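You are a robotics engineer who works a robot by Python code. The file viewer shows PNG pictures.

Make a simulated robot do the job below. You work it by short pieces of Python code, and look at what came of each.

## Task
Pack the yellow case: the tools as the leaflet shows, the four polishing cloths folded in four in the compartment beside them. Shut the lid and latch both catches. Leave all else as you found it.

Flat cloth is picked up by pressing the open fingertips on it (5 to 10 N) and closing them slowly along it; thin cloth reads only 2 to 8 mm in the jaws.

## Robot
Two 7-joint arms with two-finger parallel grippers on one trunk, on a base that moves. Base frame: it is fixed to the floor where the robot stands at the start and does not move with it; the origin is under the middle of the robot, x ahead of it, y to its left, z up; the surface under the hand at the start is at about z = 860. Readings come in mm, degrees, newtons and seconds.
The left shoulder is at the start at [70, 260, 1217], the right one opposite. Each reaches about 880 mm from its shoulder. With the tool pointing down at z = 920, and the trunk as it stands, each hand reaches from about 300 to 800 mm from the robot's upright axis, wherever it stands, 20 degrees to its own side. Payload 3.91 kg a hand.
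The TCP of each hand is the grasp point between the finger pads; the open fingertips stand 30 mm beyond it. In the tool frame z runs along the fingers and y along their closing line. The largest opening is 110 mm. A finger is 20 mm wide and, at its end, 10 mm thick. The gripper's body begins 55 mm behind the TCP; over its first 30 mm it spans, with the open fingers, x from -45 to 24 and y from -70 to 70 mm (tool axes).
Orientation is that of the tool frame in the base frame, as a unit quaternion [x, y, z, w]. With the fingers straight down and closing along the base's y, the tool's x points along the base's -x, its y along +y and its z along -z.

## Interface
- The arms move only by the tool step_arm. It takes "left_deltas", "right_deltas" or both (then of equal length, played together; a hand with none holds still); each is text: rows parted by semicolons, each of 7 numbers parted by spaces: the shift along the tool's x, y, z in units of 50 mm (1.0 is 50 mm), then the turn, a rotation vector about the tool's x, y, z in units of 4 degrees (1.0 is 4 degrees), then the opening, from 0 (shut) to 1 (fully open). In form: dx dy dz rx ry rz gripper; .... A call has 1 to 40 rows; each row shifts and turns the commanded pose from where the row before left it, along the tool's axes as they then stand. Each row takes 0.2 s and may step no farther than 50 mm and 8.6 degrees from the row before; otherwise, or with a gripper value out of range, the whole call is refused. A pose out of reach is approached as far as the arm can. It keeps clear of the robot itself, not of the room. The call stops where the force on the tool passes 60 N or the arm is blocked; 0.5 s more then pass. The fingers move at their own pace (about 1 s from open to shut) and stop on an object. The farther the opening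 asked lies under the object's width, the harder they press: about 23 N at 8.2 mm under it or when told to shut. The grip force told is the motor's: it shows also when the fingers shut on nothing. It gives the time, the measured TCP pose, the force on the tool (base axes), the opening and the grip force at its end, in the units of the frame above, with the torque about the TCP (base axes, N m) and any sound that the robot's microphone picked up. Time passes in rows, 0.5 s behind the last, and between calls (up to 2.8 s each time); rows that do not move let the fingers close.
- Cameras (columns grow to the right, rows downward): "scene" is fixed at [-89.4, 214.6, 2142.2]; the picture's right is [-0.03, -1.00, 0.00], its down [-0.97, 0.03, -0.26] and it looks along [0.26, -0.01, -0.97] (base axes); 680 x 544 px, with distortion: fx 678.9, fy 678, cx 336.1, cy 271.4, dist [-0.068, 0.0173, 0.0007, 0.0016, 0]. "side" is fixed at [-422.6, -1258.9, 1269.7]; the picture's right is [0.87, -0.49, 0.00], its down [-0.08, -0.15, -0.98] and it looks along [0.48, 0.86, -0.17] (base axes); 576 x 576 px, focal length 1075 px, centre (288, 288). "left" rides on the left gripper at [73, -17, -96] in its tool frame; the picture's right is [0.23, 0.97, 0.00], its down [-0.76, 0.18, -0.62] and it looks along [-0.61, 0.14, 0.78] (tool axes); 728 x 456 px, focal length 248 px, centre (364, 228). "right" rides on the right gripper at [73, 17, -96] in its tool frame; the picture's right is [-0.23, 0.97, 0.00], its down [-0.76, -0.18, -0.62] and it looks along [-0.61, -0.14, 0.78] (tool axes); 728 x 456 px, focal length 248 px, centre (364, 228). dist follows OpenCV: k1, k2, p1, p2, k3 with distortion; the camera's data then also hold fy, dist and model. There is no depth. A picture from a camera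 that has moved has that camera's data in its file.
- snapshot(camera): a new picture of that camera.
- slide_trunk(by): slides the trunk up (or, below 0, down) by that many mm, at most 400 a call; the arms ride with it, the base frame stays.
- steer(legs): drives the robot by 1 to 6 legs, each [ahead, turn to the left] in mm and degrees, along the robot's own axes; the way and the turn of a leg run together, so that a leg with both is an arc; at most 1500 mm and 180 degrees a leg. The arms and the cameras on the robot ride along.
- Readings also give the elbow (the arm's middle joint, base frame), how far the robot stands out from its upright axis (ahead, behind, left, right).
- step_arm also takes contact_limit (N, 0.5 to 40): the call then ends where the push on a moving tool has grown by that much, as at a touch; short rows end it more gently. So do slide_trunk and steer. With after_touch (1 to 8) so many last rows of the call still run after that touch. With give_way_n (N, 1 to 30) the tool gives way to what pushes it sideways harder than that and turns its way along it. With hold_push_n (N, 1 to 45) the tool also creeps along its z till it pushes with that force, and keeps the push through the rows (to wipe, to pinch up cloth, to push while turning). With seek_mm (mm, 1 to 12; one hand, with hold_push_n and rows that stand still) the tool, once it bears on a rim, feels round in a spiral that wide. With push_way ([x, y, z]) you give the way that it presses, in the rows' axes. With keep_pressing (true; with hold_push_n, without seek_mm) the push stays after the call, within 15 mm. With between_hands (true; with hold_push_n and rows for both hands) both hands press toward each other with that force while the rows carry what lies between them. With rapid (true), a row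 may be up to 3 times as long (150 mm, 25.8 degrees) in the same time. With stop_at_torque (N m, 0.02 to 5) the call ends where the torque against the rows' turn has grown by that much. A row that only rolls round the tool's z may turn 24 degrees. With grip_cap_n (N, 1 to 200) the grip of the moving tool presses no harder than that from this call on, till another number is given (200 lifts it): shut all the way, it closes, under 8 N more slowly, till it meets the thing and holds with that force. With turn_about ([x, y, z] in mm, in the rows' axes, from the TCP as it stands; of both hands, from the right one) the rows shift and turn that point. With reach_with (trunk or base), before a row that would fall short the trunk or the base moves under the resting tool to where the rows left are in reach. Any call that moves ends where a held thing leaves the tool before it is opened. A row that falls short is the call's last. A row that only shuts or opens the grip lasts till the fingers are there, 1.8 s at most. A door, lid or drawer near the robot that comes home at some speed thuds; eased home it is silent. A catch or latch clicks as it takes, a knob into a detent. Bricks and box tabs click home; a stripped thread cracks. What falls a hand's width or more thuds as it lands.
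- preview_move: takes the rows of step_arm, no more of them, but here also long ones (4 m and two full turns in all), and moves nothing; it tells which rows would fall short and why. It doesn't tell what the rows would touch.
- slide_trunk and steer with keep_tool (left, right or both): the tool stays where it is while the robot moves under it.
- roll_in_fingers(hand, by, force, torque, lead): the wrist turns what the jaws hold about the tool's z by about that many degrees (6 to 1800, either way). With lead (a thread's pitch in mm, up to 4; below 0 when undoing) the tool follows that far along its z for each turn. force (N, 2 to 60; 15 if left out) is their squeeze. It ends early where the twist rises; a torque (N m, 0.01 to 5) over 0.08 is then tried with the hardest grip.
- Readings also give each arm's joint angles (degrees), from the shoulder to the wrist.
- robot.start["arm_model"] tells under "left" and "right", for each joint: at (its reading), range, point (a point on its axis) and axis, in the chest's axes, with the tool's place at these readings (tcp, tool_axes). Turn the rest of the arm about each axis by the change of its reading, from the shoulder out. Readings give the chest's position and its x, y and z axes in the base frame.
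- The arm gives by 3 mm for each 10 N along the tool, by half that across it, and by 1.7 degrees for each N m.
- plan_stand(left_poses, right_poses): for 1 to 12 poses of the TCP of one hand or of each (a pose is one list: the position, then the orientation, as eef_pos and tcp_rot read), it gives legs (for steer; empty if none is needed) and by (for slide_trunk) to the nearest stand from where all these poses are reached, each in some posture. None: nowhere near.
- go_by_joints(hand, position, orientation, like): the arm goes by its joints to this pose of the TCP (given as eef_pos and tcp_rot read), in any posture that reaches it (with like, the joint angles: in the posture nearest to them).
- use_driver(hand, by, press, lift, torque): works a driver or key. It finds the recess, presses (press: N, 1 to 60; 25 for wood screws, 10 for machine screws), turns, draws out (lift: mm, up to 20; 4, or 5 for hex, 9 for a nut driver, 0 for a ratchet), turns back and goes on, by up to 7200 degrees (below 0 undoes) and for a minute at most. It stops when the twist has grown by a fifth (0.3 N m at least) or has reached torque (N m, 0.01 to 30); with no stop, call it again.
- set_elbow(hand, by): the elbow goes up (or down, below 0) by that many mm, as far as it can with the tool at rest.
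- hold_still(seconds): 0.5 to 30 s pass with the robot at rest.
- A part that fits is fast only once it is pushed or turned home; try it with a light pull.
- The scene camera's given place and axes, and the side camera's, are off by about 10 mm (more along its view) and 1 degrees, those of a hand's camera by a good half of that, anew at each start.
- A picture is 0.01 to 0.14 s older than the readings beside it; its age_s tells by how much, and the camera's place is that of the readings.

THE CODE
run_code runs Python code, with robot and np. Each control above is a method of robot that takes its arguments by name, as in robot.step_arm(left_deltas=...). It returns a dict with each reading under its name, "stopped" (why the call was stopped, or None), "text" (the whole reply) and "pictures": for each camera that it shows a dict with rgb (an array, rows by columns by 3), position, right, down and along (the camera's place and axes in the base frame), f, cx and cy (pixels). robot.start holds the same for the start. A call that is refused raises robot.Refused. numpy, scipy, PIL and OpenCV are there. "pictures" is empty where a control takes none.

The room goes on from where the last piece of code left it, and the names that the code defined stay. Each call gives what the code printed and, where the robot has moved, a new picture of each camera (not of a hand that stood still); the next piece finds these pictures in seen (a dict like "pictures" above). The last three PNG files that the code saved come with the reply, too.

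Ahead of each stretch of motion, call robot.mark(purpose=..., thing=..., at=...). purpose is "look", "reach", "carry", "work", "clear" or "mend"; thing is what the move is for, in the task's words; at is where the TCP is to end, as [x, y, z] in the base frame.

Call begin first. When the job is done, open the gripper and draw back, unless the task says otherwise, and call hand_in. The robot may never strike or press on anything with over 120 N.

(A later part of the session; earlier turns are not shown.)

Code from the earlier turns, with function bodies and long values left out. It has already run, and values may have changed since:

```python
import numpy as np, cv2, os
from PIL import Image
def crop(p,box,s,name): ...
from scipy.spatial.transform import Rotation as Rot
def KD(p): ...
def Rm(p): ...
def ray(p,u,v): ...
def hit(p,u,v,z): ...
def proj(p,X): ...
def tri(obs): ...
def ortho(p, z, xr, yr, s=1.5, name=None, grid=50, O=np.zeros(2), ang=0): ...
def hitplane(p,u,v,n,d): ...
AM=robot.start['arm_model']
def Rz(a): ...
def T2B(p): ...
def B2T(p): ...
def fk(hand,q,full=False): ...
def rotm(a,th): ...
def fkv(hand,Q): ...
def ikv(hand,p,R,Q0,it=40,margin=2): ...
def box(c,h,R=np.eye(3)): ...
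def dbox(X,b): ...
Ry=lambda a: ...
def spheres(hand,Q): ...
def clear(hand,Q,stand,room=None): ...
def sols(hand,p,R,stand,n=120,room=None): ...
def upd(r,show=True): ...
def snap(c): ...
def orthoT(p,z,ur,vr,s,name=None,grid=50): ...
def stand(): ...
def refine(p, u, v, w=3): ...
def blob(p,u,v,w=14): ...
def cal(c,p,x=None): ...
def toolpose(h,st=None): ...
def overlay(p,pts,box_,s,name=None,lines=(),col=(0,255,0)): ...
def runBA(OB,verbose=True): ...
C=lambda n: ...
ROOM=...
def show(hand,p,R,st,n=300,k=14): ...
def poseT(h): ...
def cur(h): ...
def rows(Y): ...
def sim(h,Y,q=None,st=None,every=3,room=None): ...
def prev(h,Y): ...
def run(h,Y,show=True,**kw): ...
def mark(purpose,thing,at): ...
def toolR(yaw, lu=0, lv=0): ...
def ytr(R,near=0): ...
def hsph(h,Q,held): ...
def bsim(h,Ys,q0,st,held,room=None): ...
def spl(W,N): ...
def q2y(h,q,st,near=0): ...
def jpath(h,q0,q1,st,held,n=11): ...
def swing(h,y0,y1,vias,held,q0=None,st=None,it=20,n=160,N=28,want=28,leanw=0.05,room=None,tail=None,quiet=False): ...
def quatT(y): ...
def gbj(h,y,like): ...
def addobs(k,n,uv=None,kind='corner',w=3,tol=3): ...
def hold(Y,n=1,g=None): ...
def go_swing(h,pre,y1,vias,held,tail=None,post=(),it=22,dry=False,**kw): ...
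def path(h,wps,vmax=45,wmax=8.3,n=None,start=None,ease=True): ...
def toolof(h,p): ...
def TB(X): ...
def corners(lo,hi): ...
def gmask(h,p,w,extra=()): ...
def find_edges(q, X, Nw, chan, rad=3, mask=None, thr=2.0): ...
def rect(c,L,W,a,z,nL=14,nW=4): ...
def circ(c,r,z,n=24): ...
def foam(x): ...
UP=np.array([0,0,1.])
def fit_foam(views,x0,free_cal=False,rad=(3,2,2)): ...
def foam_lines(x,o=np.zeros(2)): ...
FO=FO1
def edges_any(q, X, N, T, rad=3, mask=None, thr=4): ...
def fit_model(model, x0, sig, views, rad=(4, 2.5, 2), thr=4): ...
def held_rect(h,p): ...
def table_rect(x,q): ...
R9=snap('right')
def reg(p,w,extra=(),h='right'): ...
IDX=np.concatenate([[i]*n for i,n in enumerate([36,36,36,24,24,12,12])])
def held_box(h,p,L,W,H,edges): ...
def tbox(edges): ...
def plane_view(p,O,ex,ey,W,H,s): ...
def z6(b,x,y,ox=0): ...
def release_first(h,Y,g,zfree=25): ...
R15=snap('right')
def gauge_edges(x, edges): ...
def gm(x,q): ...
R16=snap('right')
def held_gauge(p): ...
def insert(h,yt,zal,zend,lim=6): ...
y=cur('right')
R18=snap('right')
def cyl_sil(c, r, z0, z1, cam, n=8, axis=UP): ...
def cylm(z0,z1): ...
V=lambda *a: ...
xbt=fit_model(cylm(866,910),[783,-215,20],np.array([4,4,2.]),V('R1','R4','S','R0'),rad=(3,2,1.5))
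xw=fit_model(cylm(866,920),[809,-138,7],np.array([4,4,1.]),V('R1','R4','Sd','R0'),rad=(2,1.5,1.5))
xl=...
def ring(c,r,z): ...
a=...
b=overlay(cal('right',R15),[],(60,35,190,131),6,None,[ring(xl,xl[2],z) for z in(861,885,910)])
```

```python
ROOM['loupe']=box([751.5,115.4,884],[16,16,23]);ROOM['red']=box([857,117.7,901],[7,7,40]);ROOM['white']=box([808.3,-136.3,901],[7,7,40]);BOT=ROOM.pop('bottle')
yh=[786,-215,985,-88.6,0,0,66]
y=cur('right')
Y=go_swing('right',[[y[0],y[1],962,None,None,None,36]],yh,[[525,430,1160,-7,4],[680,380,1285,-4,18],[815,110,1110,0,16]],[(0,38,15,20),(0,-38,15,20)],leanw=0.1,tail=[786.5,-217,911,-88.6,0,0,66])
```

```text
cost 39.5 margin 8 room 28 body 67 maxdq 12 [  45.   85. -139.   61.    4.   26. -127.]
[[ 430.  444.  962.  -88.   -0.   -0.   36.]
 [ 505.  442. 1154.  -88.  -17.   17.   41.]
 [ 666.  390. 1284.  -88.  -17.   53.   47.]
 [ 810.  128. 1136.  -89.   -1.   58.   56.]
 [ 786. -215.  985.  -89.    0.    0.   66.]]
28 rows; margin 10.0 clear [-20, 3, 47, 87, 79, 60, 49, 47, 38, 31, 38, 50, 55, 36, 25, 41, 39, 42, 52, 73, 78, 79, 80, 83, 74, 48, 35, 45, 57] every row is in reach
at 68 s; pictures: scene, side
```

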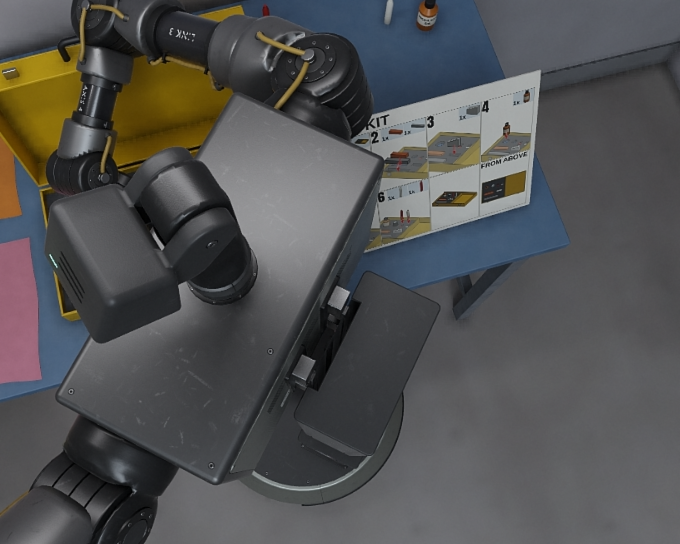

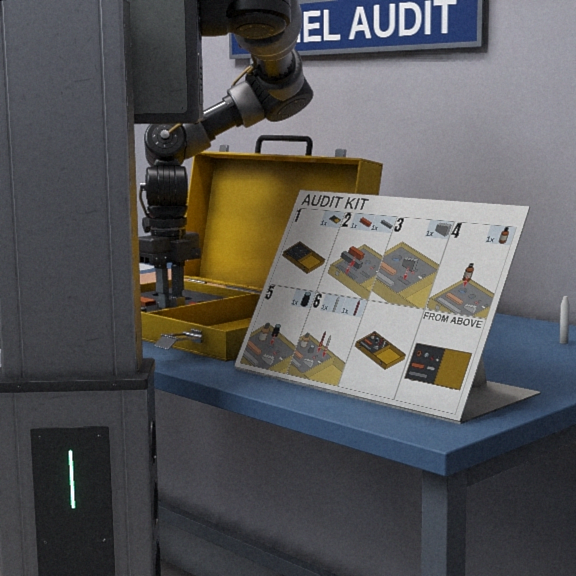

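```python
def bsim(h,Ys,q0,st,held,room=None):
    n,N,_=Ys.shape;Q=np.tile(np.array(q0,float),(n,1));rg=np.array(AM[h]['range']);room=room or ROOM
    mg=np.zeros((n,N));dr=np.zeros((n,N));db=np.zeros((n,N));QQ=[]
    for i in range(N):
        y=Ys[:,i];Q,ok=ikv(h,(y[:,:3]-[st[0],st[1],st[3]])@Rz(st[2]),Rz(-st[2])@toolR(y[:,3],y[:,4],y[:,5]),Q,it=4,margin=0)
        mg[:,i]=(np.minimum(Q-rg[:,0],rg[:,1]-Q)+[0,0,7,0,0,0,0]).min(1)-20*(~ok);a,b,_=clear(h,Q,st,room)
        S,r=hsph(h,Q,held);W=S@Rz(st[2]).T+[st[0],st[1],st[3]]
        dr[:,i]=np.minimum(a,np.min([(dbox(W,bb)-r).min(1) for bb in room.values()],0));db[:,i]=b;QQ.append(Q)
    return mg,dr,db,np.stack(QQ,1)
Y=go_swing('right',[[y[0],y[1],962,None,None,None,36]],yh,[[525,430,1160,-7,4],[680,380,1285,-4,18],[815,110,1110,0,16]],[(0,38,15,20),(0,-38,15,20)],leanw=0.3,tail=[786.5,-217,911,-88.6,0,0,66])
```

```text
cost 41.0 margin 7 room 28 body 54 maxdq 23 [  51.   84. -147.   60.    7.   26. -124.]
[[ 430.  444.  962.  -88.   -0.   -0.   36.]
 [ 526.  429. 1188.  -88.   -2.    7.   42.]
 [ 690.  391. 1288.  -88.   -2.   20.   47.]
 [ 847.  153. 1089.  -89.   -3.   19.   56.]
 [ 786. -215.  985.  -89.    0.    0.   66.]]
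29 rows; margin 8.0 clear [-20, 2, 46, 89, 95, 83, 77, 58, 41, 30, 35, 54, 53, 36, 28, 41, 51, 61, 48, 39, 37, 38, 39, 43, 48, 55, 32, 29, 41, 57] every row is in reach
at 68 s; pictures: scene, side
```

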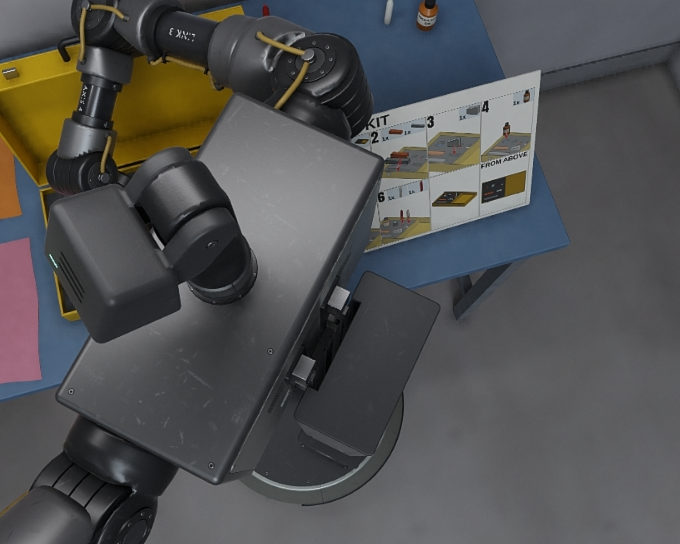

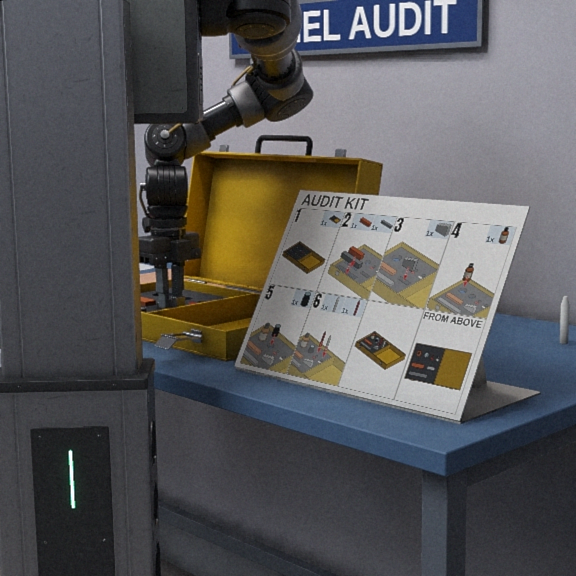

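```python
mark('reach','oil bottle',yh)
r=run('right',release_first('right',Y,34));R19=snap('right');print(cur('right').round(2))
xbt=fit_model(cylm(866,910),xbt,np.array([2,2,1.]),[(cal('right',R19),gmask('right',R19,66))]+V('R1','R4'),rad=(3,2,1.5))
overlay(cal('right',R19),[],(260,0,500,260),4,'a.png',[ring(xbt,xbt[2],z) for z in(861,917)]+[ring(xbt,9,943)]+[ring(xw,xw[2],z) for z in(861,925)])
```

```text
t=75.0 stop=None
 right T[ 783.7 -217.3  984.5] F[0.  0.1 0.1] w65.7 g0.2 q[  59  100 -124   71  -27   22 -150] el[ 620. -162. 1426.] chest [ 121.  235. 1418.] {"right joints allow a turn about the tool's z of": [360.0, -30.0]}
[ 783.72 -217.25  984.5   -88.47    0.12    0.39   66.  ]
fit [ 787.56 -217.9    20.33] sd [0.08 0.26 0.1 ] rms 1.99 [16, 16, 16]
at 75 s; pictures: scene, right, side, a.png
```

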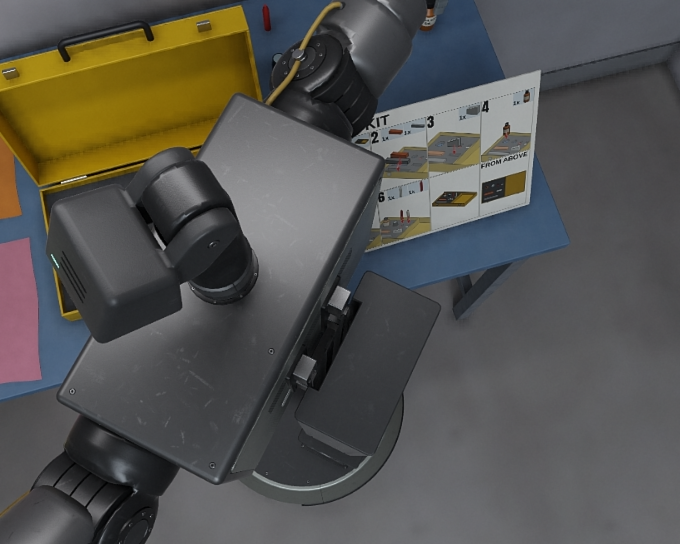

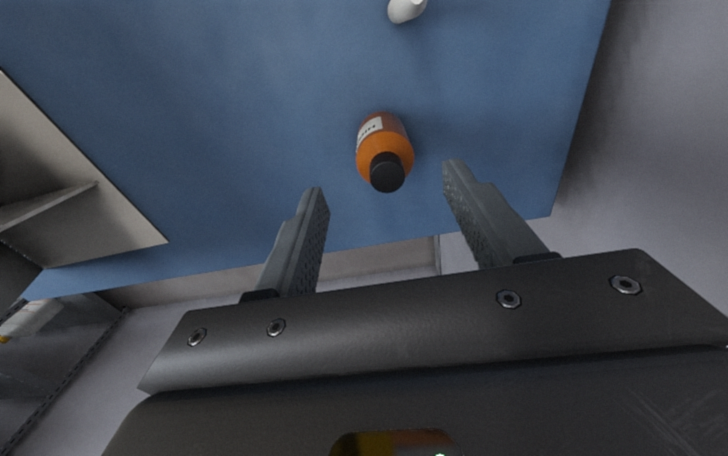

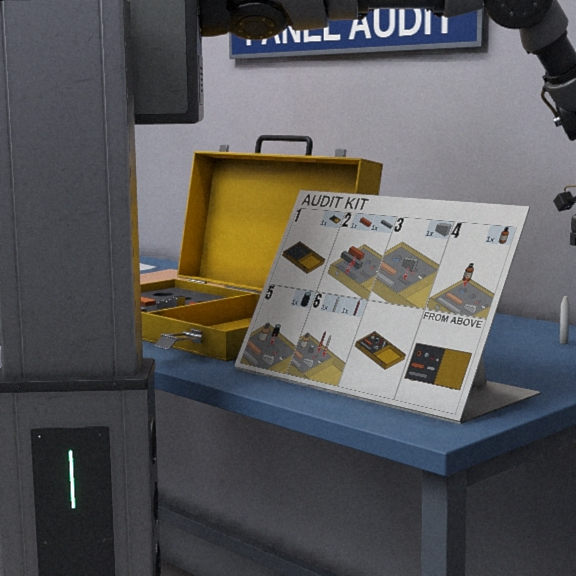

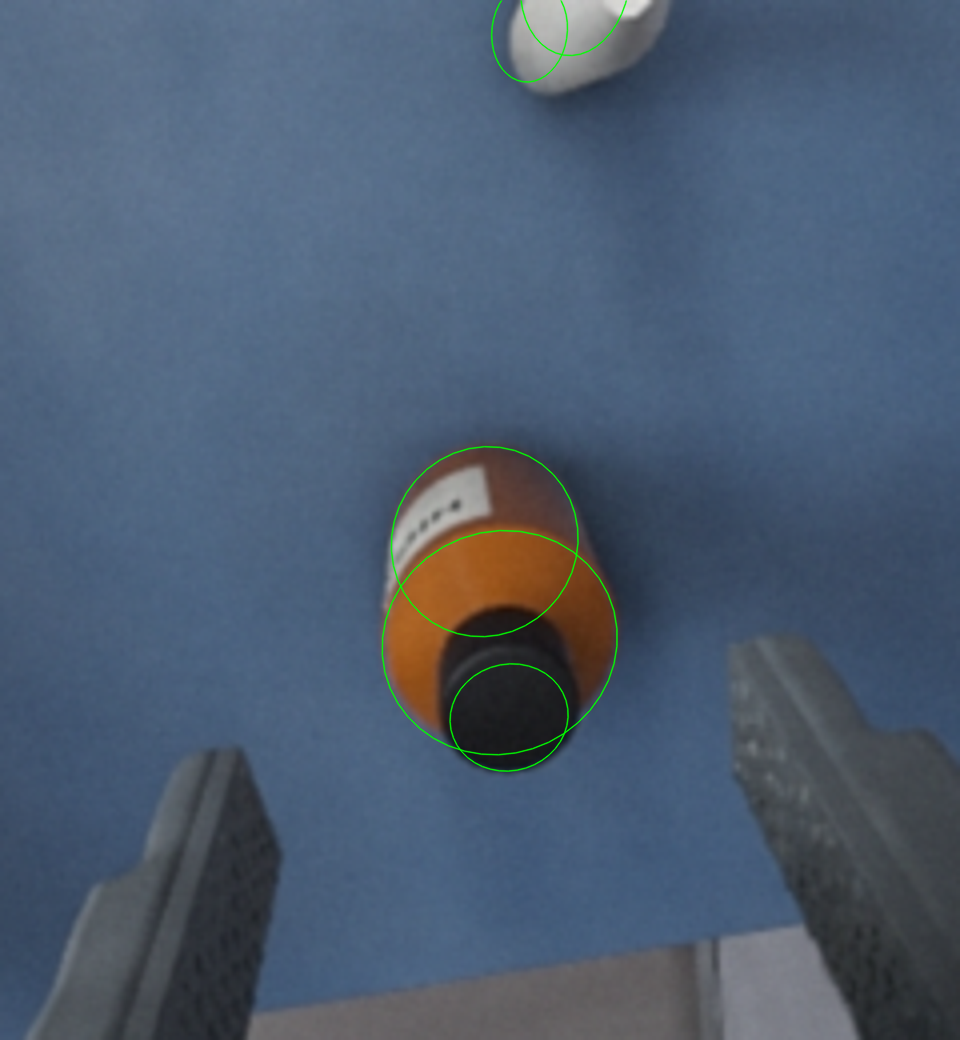

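```python
yg=[787.6,-217.9,915,-88.6,0,0,60]
mark('reach','oil bottle',yg)
Y=path('right',[[787.6,-217.9,955,-88.6,0,0,64],yg],vmax=25);print(prev('right',Y))
r=run('right',hold(Y,1,0));R20=snap('right');GG=cur('right');print(GG.round(2))
BH=[(0,32,15,18),(0,-32,15,18),(0,0,38,26)]
yh=[512,579.5,966,-88.6,0,0,0]
Y=go_swing('right',[[GG[0],GG[1],975]],yh,[[835,130,1110,-2,19],[690,390,1295,-4,22],[545,500,1178,-5,7]],BH,tail=[512,580,931,-88.6,0,0,0],leanw=0.35)
```

```text
every row is in reach
t=77.2 stop=None
 right T[ 787.8 -218.3  914.9] F[-0.1 -0.1  0.8] w39.0 g22.7 q[  42   86 -133   61    2   26 -129] el[ 660. -114. 1369.] chest [ 121.  235. 1419.] {"right joints allow a turn about the tool's z of": [300.0, -40.0]}
[ 787.8  -218.27  914.9   -88.73    0.23   -0.11    0.  ]
cost 47.9 margin 8 room 28 body 31 maxdq 14 [  70.    6. -102.   69.  -70.  -14.  -69.]
[[ 788. -218.  975.  -89.    0.   -0.    0.]
 [ 810.  287. 1214.  -89.    9.   32.    0.]
 [ 692.  312. 1288.  -89.  -17.   30.    0.]
 [ 506.  555. 1202.  -89.  -14.   24.    0.]
 [ 512.  580.  966.  -89.    0.    0.    0.]]
32 rows; margin 6.0 clear [-9, 13, 50, 41, 42, 59, 88, 97, 96, 96, 94, 68, 53, 51, 59, 72, 54, 43, 29, 32, 40, 47, 57, 72, 79, 85, 80, 57, 43, 37, 31, 12, -10] every row is in reach
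at 77 s; pictures: scene, right, side
```

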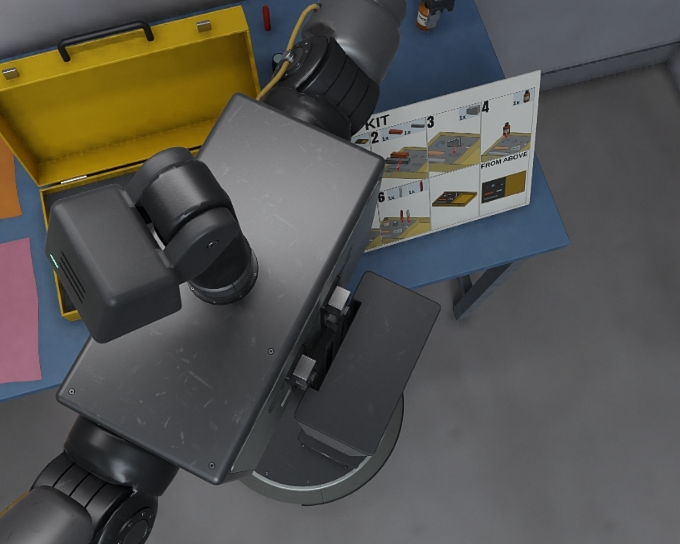

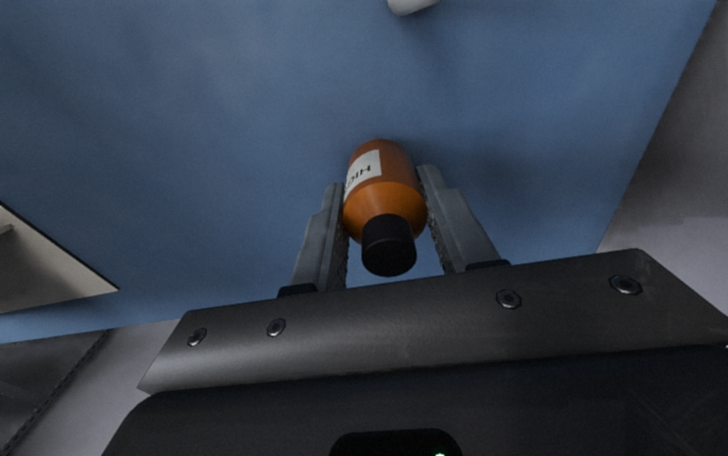

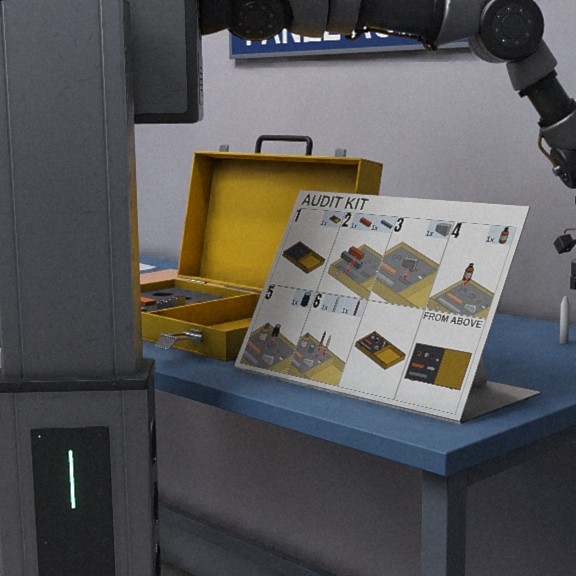

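```python
Y[-1,2]=958;Y[-2,2]-=5
mark('carry','oil bottle',[512,580,931])
r=run('right',Y);R21=snap('right');print(cur('right').round(2))
def held_cyl(p,zb,z0,z1,h='right'):
    # cylinder along tool z; x: cx,cy,r ; base rim (near half) at zb plus silhouettes
    t,R=toolof(h,p)
    def model(x,q):
        cam=R.T@(q['position']-t);X,T=cyl_sil(x[:2],x[2],z0,z1,cam,6)
        a=np.arctan2(cam[1]-x[1],cam[0]-x[0])+np.radians(np.linspace(-65,65,15))
        X=np.vstack([X,np.stack([x[0]+x[2]*np.cos(a),x[1]+x[2]*np.sin(a),zb+0*a],1)]);T=np.vstack([T,np.stack([-np.sin(a),np.cos(a),0*a],1)])
        return t+X@R.T,T@R.T
    return model
o=reg(R21,39,[corners([-22,-22,-30],[22,22,56])])
for pp in(R20,R21): xb=fit_model(held_cyl(pp,53.6,35,50),[0,0,20],np.array([2,1,.5]),[(cal('right',pp),None)],rad=(3,2))
overlay(cal('right',R21),held_cyl(R21,53.6,35,50)(xb,cal('right',R21))[0],(250,60,530,290),4.5,'a.png',foam_lines(FO,o[:2]))
```

```text
t=84.1 stop=None
 right T[513.3 580.6 957.2] F[-0.2  0.  -0.8] w39.0 g22.8 q[  74    7 -104   74  -70  -11  -65] el[ 611.  384. 1306.] chest [ 121.  235. 1418.] {"right joints allow a turn about the tool's z of": [240.0, -130.0]}
[513.3  580.57 957.2  -88.73  -0.34  -0.13   0.  ]
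foam offset [0. 0. 0.] n 0 rms 0.0
fit [-0.48 -0.58 20.42] sd [0.14 0.06 0.1 ] rms 1.02 [27]
fit [-0.01 -0.63 20.45] sd [0.14 0.06 0.09] rms 0.95 [27]
at 84 s; pictures: scene, right, side, a.png
```

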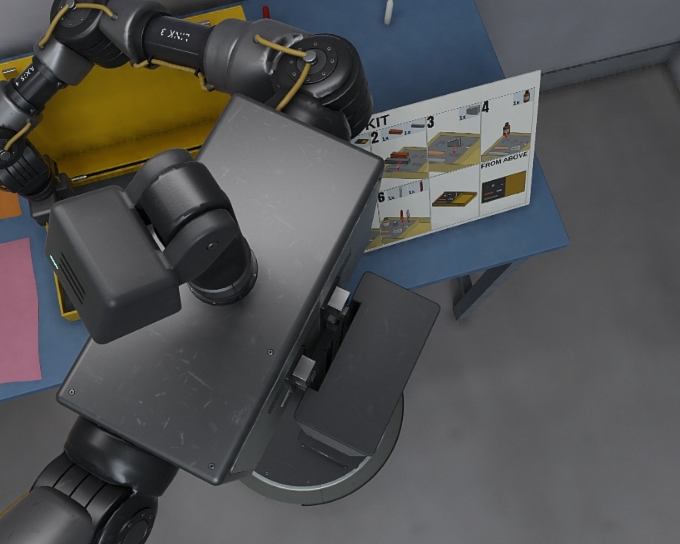

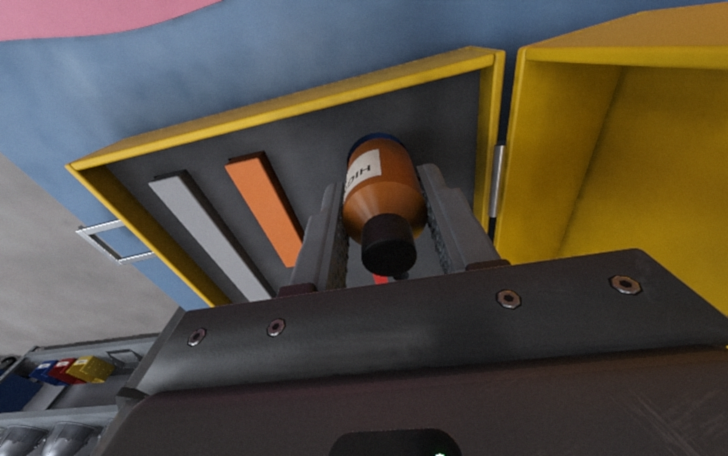

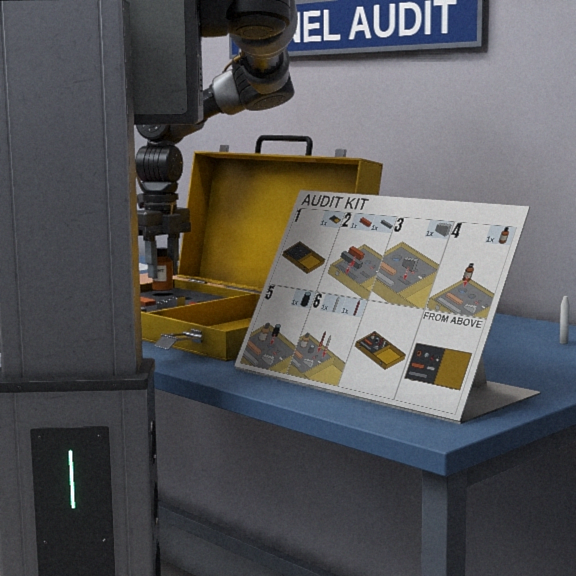

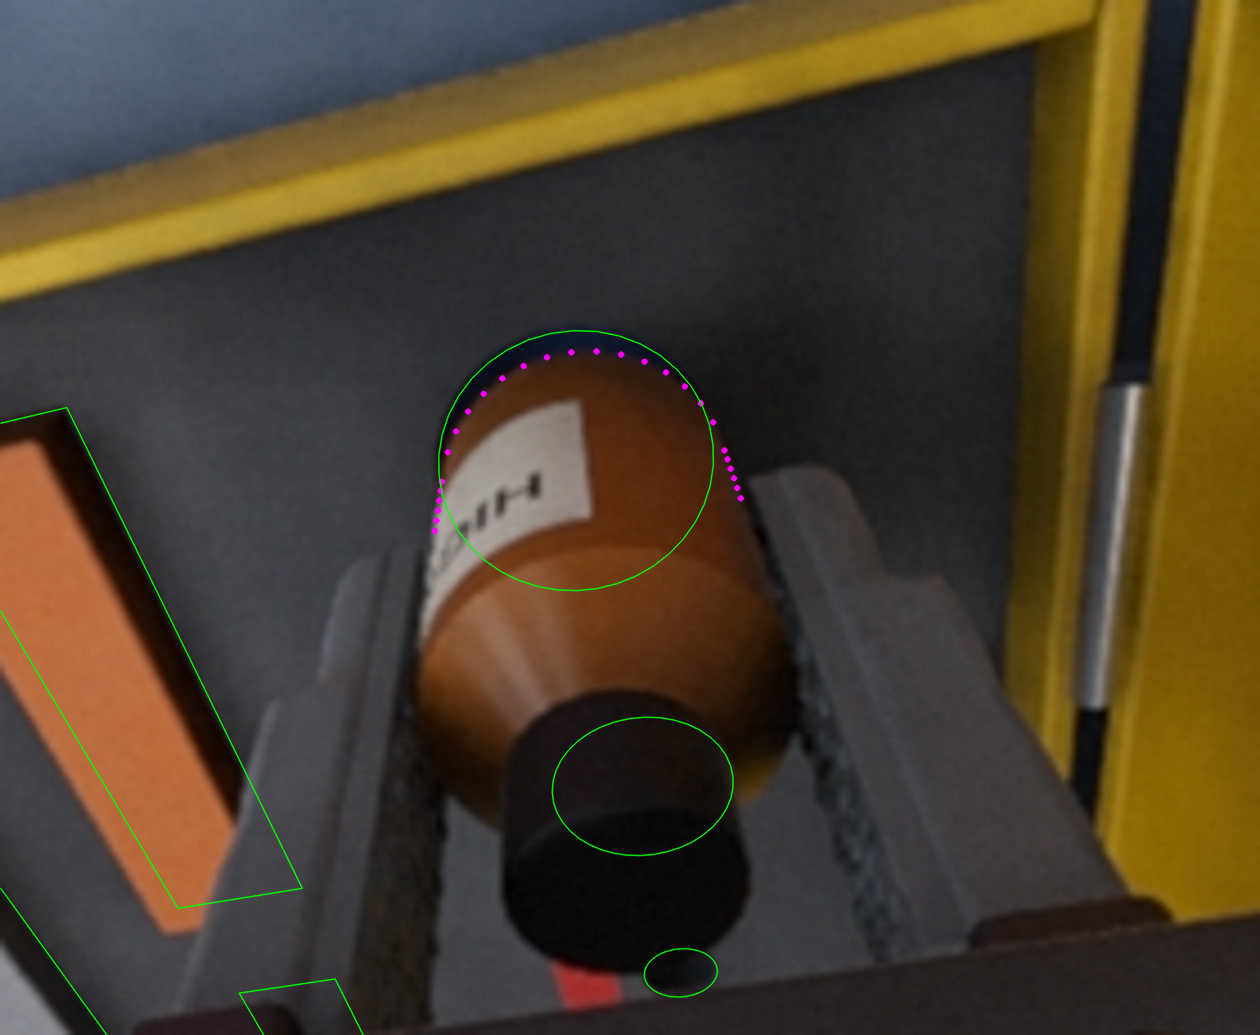

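```python
r=insert('right',[512.1,579.6,0,-88.6,0,0,0],953,927)
R22=snap('right');crop(R22,(200,0,620,300),3,'a.png')
```

```text
t=86.2 stop=stopped in row 7 (right hand): the force on the tool changed by as much as was asked; the commanded pose now lies on the row's line, as far along as the tool got
 right T[512.4 580.1 931.2] F[-0.8 -0.7  0.9] w39.0 g23.1 q[  72    6 -106   70  -68  -12  -67] el[ 602.  386. 1290.] chest [ 121.  236. 1418.] {"right joints allow a turn about the tool's z of": [250.0, -130.0], 'stopped in row 7 (right hand)': "the force on the tool changed by as much as was asked; the commanded pose now lies on the row's line, as far along as the tool got"}
[512.35 580.08 931.2  -88.73   0.14  -0.18   0.  ]
at 86 s; pictures: scene, right, side, a.png
```

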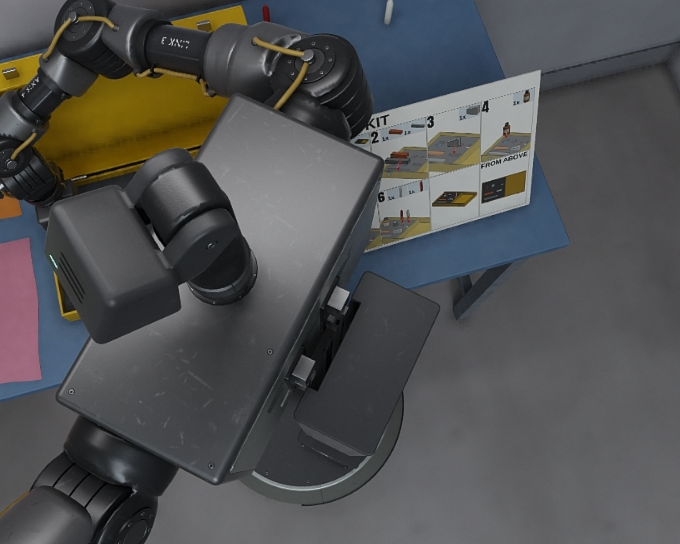

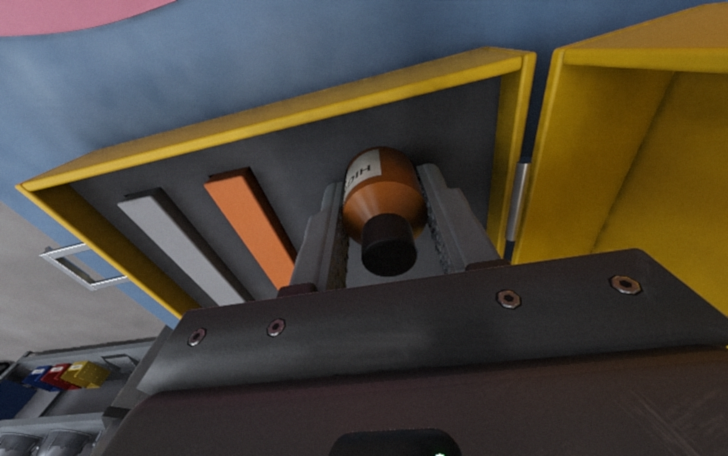

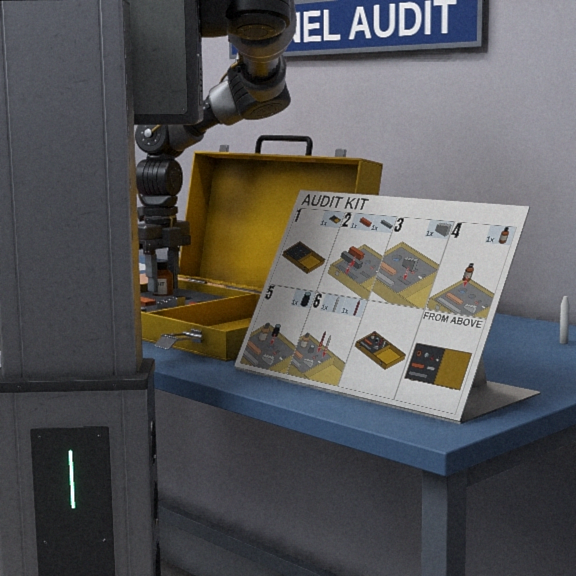

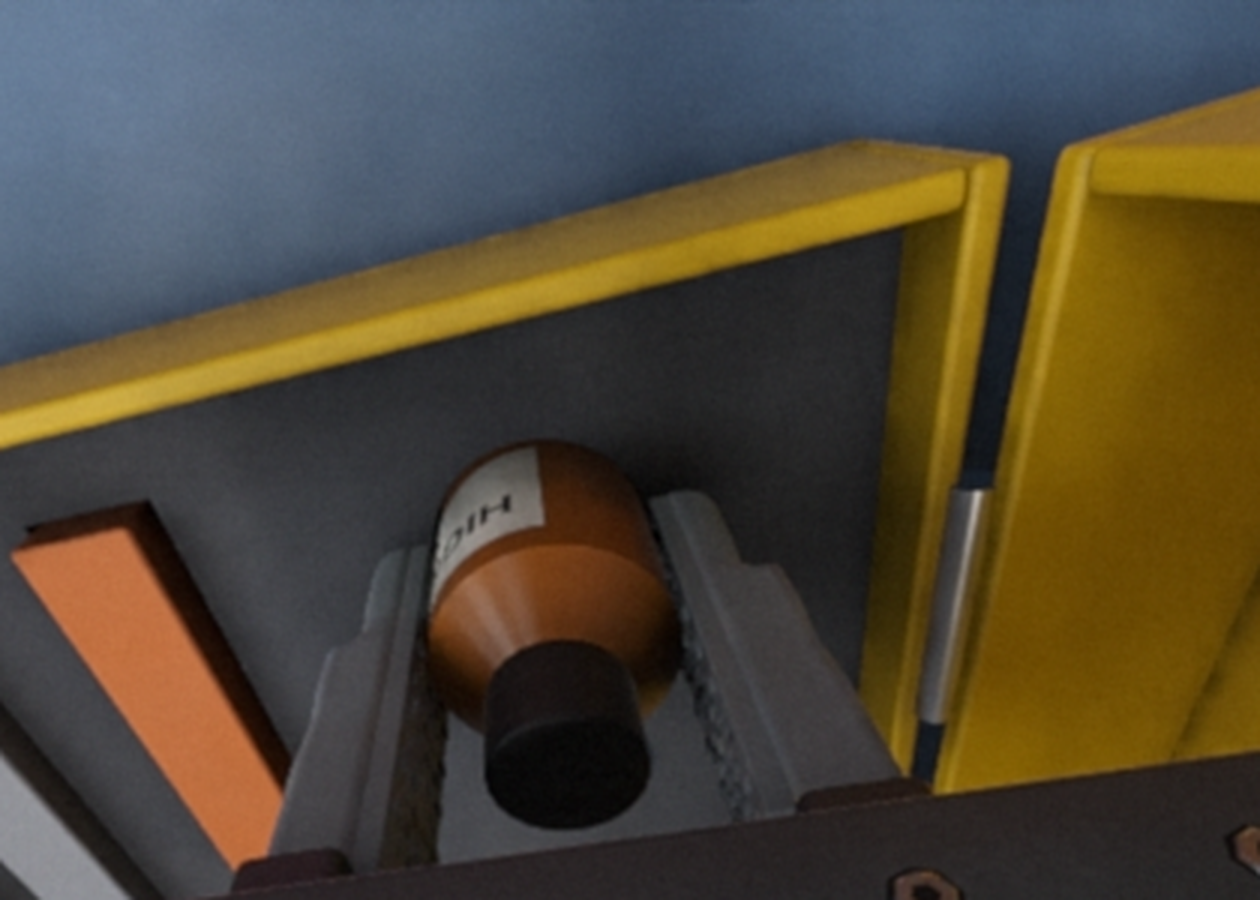

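```python
FILLED=IDX<=3
ROOM['bottle_in']=box([512,580,917],[20,20,40]);LP=ROOM.pop('loupe')
yh=[752,110,962,-88.6,0,4,56]
y=cur('right')
Y=go_swing('right',[[y[0],y[1],1000,None,None,None,54]],yh,[[545,500,1178,-5,7],[690,390,1285,-4,20],[820,170,1120,0,18]],[(0,36,15,18),(0,-36,15,18)],leanw=0.25,tail=[751.5,113.9,918,-88.6,0,4,56])
sim('right',Y[-6:].tolist() and Y,every=4)
```

```text
cost 31.1 margin 8 room 28 body 56 maxdq 10 [  60.   78. -108.   97.  -39.   -9. -118.]
[[ 512.  580. 1000.  -89.    0.   -0.   54.]
 [ 549.  540. 1196.  -89.   -4.   22.   54.]
 [ 691.  479. 1278.  -89.   -4.   27.   55.]
 [ 818.  259. 1135.  -89.   -3.   22.   55.]
 [ 752.  110.  962.  -89.    0.    4.   56.]]
24 rows; margin 6.0 clear [-14, -2, 11, 34, 36, 38, 48, 42, 31, 32, 39, 52, 43, 32, 32, 43, 51, 58, 55, 39, 28, 30, 35, 38, 43] every row is in reach
0 [512. 580. 931. -89.   0.  -0.] [  72.    5. -106.   70.  -68.  -11.  -67.] True 13 31 [ 602.  386. 1290.]
4 [ 519.  572. 1082.  -89.   -1.    6.] [ 84.  15. -95.  95. -78.  -9. -53.] True 36 52 [ 659.  355. 1376.]
8 [ 582.  525. 1231.  -89.   -4.   24.] [ 94.  38. -83. 118. -76.  -5. -52.] True 67 90 [ 728.  224. 1443.]
12 [ 722.  449. 1270.  -89.   -4.   26.] [ 97.  56. -81. 106. -76.   7. -79.] True 103 116 [ 742.  101. 1451.]
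16 [ 803.  322. 1187.  -89.   -4.   24.] [  89.   73.  -86.  100.  -70.    9. -103.] True 63 135 [ 723.   -4. 1418.]
20 [ 808.  195. 1073.  -89.   -2.   17.] [  76.   84.  -94.   99.  -58.    5. -117.] True 28 141 [ 693.  -70. 1399.]
24 [752. 110. 962. -89.  -0.   4.] [  63.   83. -104.  103.  -47.  -10. -117.] True 43 141 [ 687.  -76. 1378.]
at 86 s; pictures: scene, side
```

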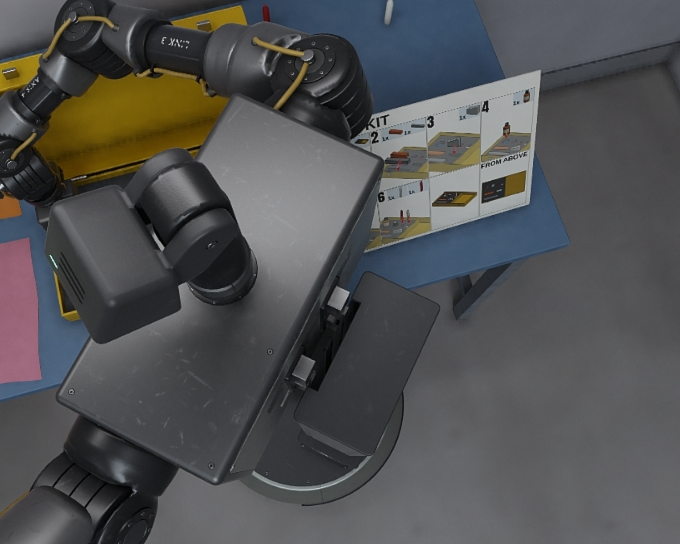

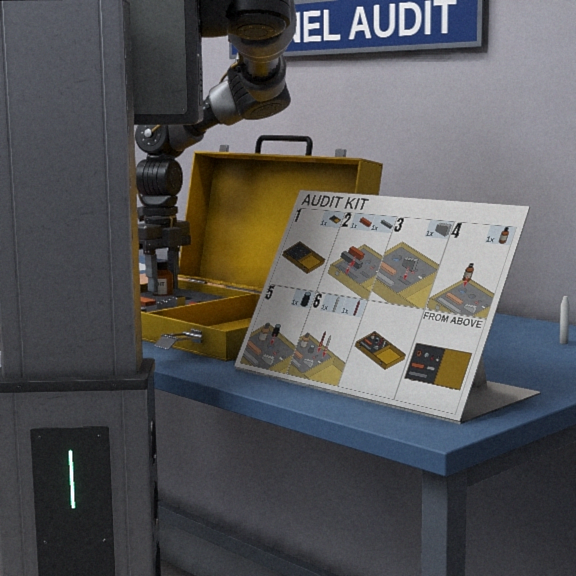

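```python
mark('reach','loupe',yh)
r=run('right',release_first('right',Y,54));R23=snap('right');print(cur('right').round(2))
q=cal('right',R23)
def loupem(x,q):
    cam=B2T(q['position']);X,T=cyl_sil(x[:2],x[2],866,882,cam,5)
    a=np.arctan2(cam[1]-x[1],cam[0]-x[0])+np.radians(np.linspace(-65,65,11))
    X=np.vstack([X,np.stack([x[0]+x[2]*np.cos(a),x[1]+x[2]*np.sin(a),861.3+0*a],1)]);T=np.vstack([T,np.stack([-np.sin(a),np.cos(a),0*a],1)])
    return TB(X),TB(T)
xl=fit_model(loupem,xl,np.array([2,2,1.]),[(q,None),(cal('right',R15),None)],rad=(3,2))
overlay(q,[],(280,40,480,240),5,'a.png',[ring(xl,xl[2],z) for z in(861,885)]+[ring(xl,13.3,906)])
```

```text
t=92.0 stop=None
 right T[753.5 109.9 961.2] F[-0.  -0.2  0.1] w54.0 g0.0 q[  69   83 -111  103  -46   -9 -117] el[ 689.  -74. 1381.] chest [ 121.  235. 1418.] {"right joints allow a turn about the tool's z of": [290.0, -50.0]}
[753.46 109.88 961.2  -88.22   0.27   4.05  56.  ]
fit [751.11 115.59  15.67] sd [0.08 0.06 0.05] rms 1.9 [21, 21]
at 92 s; pictures: scene, right, side, a.png
```

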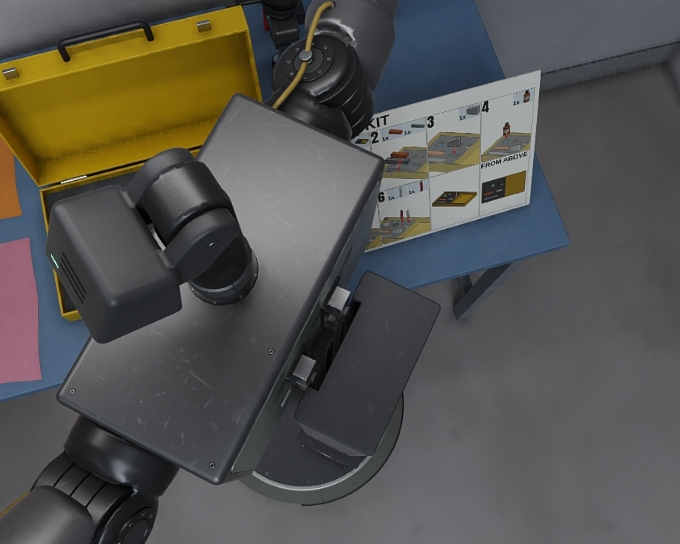

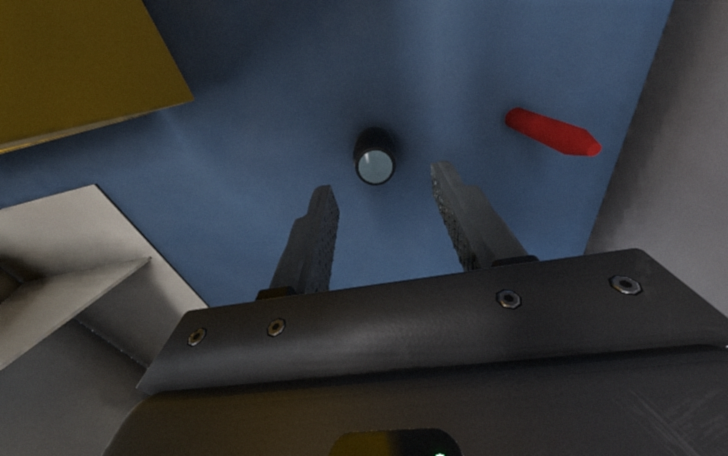

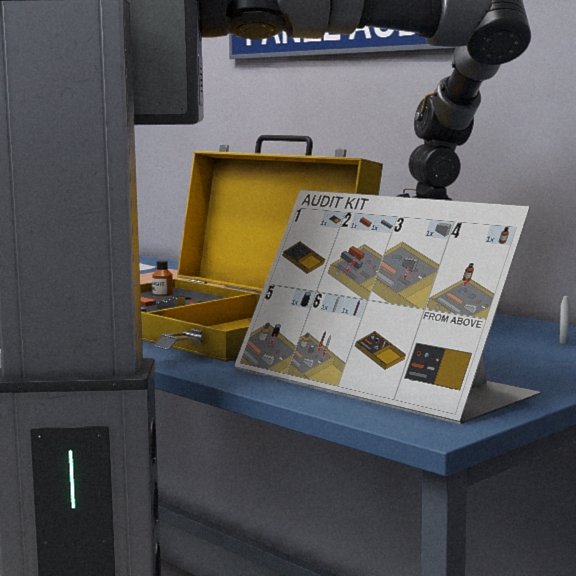

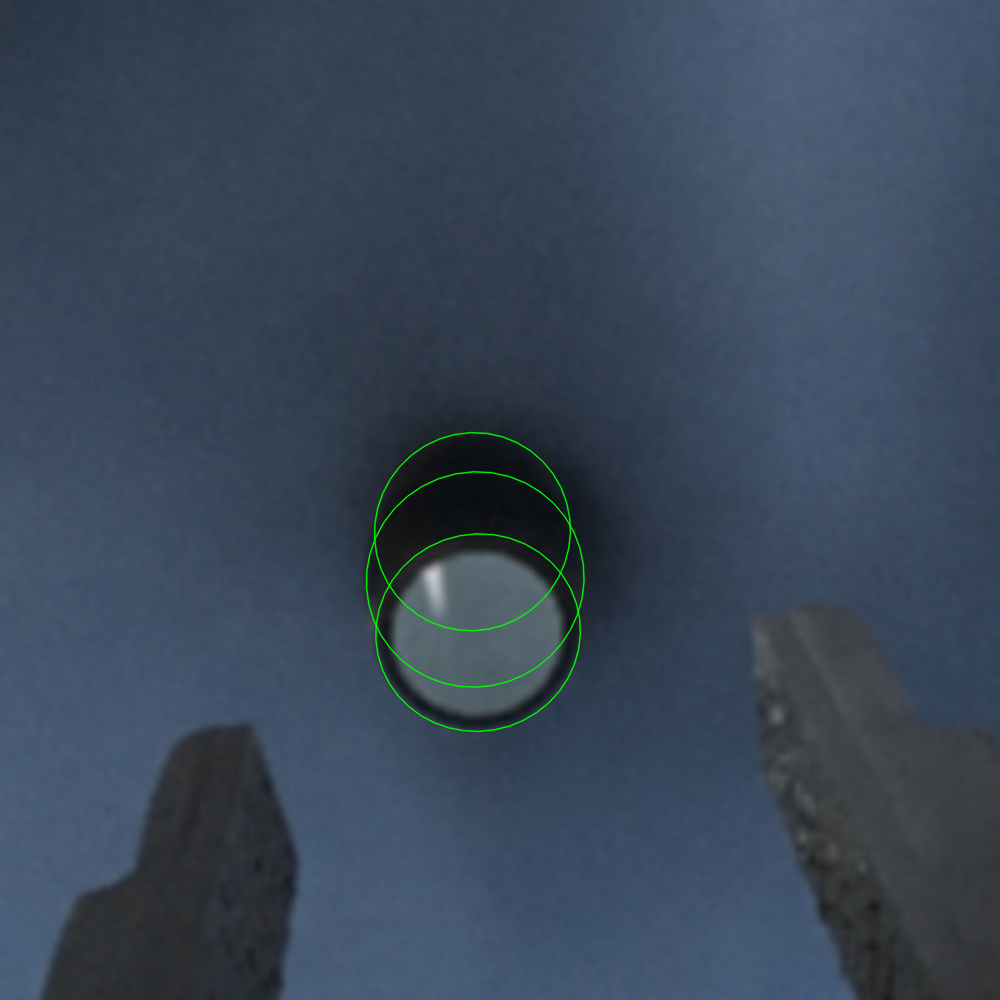

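```python
yg=[751.1,114.0,918,-88.6,0,4,48]
mark('reach','loupe',yg)
r=run('right',hold(path('right',[[751.1,114,942,-88.6,0,4,52],yg],vmax=20),1,0));R24=snap('right');GG=cur('right');print(GG.round(2))
LH=[(0,24,15,18),(0,-24,15,18),(0,0,42,22)]
Rg=toolR(*GG[3:6]);base=Rg.T@(np.array([751.1,115.5,861.3])-GG[:3]);print(base.round(2))
pt=np.array([513.5,515.04,877.6])-toolR(-88.6,0,4)@base;print(pt.round(2))
yh=[pt[0],pt[1],962,-88.6,0,4,0]
Y=go_swing('right',[[GG[0]+2,GG[1]-2,960]],yh,[[818,210,1135,-3,22],[691,400,1295,-4,25],[545,480,1190,-4,12]],LH,tail=[*pt,-88.6,0,4,0],leanw=0.3)
```

```text
t=94.1 stop=None
 right T[750.7 114.  917.7] F[ 0.2 -0.3  0.6] w27.0 g22.9 q[  68   78 -119   97  -36   -8 -116] el[ 702.  -46. 1364.] chest [ 121.  235. 1418.] {"right joints allow a turn about the tool's z of": [290.0, -60.0]}
[750.67 113.98 917.7  -88.79  -0.35   4.12   0.  ]
[-2.55  0.72 56.36]
[512.72 513.63 934.  ]
cost 30.8 margin 8 room 27 body 52 maxdq 8 [  73.   16. -110.   92.  -62.  -20.  -58.]
[[ 753.  112.  960.  -89.   -0.    4.    0.]
 [ 816.  255. 1093.  -89.   -3.   18.    0.]
 [ 689.  428. 1292.  -89.   -4.   22.    0.]
 [ 548.  459. 1218.  -89.   -1.   16.    0.]
 [ 513.  514.  962.  -89.    0.    4.    0.]]
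24 rows; margin 8.0 clear [-6, 15, 42, 28, 20, 26, 34, 42, 55, 50, 46, 35, 31, 31, 30, 36, 53, 63, 63, 55, 41, 37, 31, 7, -14] every row is in reach
at 94 s; pictures: scene, right, side
```

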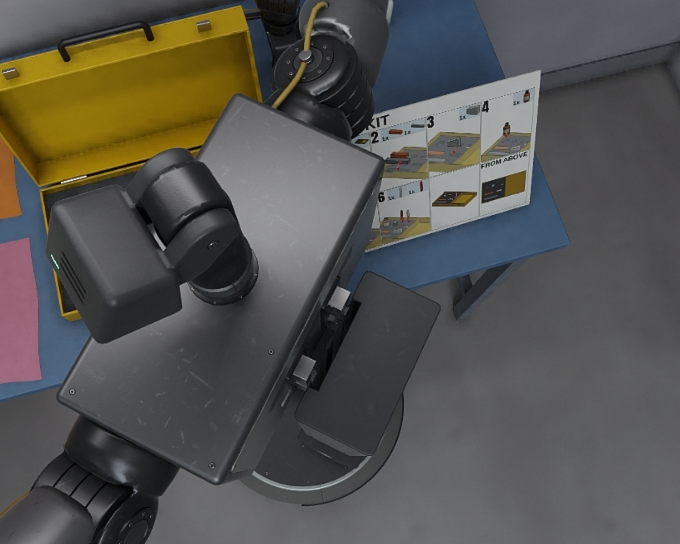

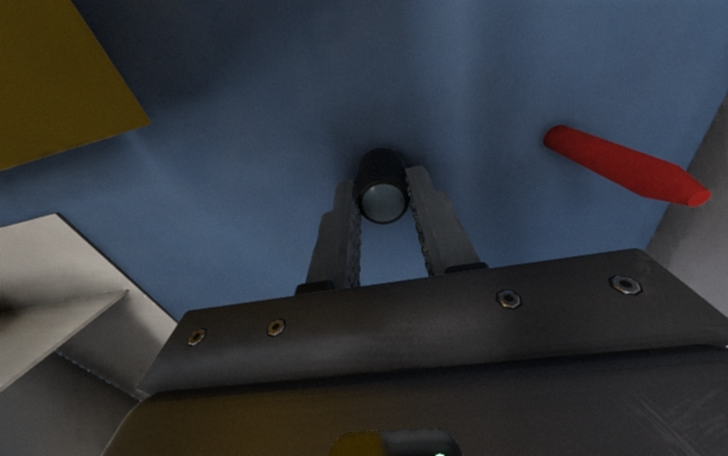

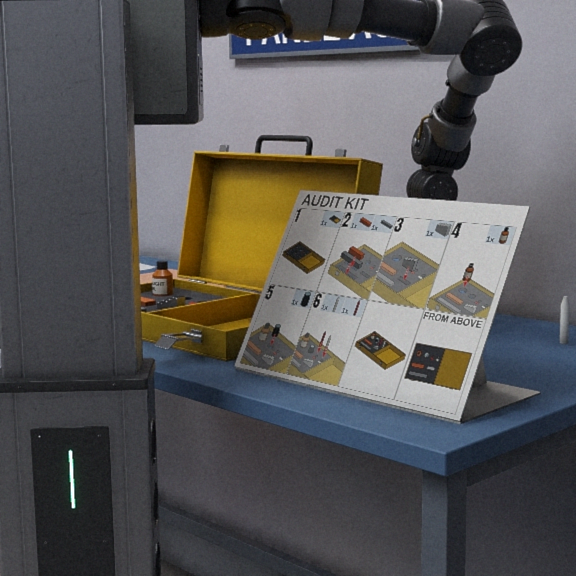

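```python
Y[-3:,0]+=np.array([.3,.6,.7])
mark('carry','loupe',pt)
r=run('right',Y);R25=snap('right');print(cur('right').round(2))
def lens(p,zt):
    t,R=toolof('right',p)
    def model(x,q):
        X,N=circ(x[:2],x[2],zt,24);Rl=Rot.from_rotvec([0,np.radians(-4),0]).as_matrix();c=np.r_[x[:2],zt]
        return t+((X-c)@Rl.T+c)@R.T,np.cross(N,UP)@Rl.T@R.T
    return model
def lensT(x,q):
    X,N=circ(x[:2],x[2],x[3],24);return TB(X),TB(np.cross(N,UP))
xt=fit_model(lensT,[751.1,115.5,11,906],np.array([2,2,2,3.]),[(cal('right',R23),None),(cal('right',R15),None)],rad=(3,2))
zt=(Rg.T@(xt[[0,1,3]]-GG[:3]));print(zt)
for pp in(R24,R25): xb=fit_model(lens(pp,zt[2]),[zt[0],0,xt[2]],np.array([2,2,1.]),[(cal('right',pp),None)],rad=(3,2))
o=reg(R25,27,[corners([-19,-18,8],[17,18,58])])
overlay(cal('right',R25),lens(R25,zt[2])(xb,None)[0],(250,0,530,290),4,'a.png',foam_lines(FO,o[:2]))
```

```text
t=95.4 stop=stopped in row 5 (right hand): the held thing left the tool; the commanded pose is now the measured one
 right T[ 792.6  179.5 1038.3] F[-0.1 -0.1 -0.1] w0.0 g15.9 q[  82   82 -107  101  -56    0 -114] el[ 698.  -62. 1398.] chest [ 122.  236. 1418.] {"right joints allow a turn about the tool's z of": [280.0, -60.0], 'stopped in row 5 (right hand)': 'the held thing left the tool; the commanded pose is now the measured one'}
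[ 792.57  179.49 1038.3   -88.73   -1.36   11.26    0.  ]
fit [751.17 115.44  11.05 905.  ] sd [0.06 0.05 0.04 0.08] rms 0.89 [24, 24]
[ 0.53264968  0.58432881 12.76557981]
fit [ 0.17 -0.36 11.04] sd [0.06 0.05 0.04] rms 0.32 [24]
fit [ 2.13 -0.59 11.23] sd [0.26 0.13 0.16] rms 3.48 [12]
foam offset [0. 0. 0.] n 0 rms 0.0
at 95 s; pictures: scene, right, side, a.png
```

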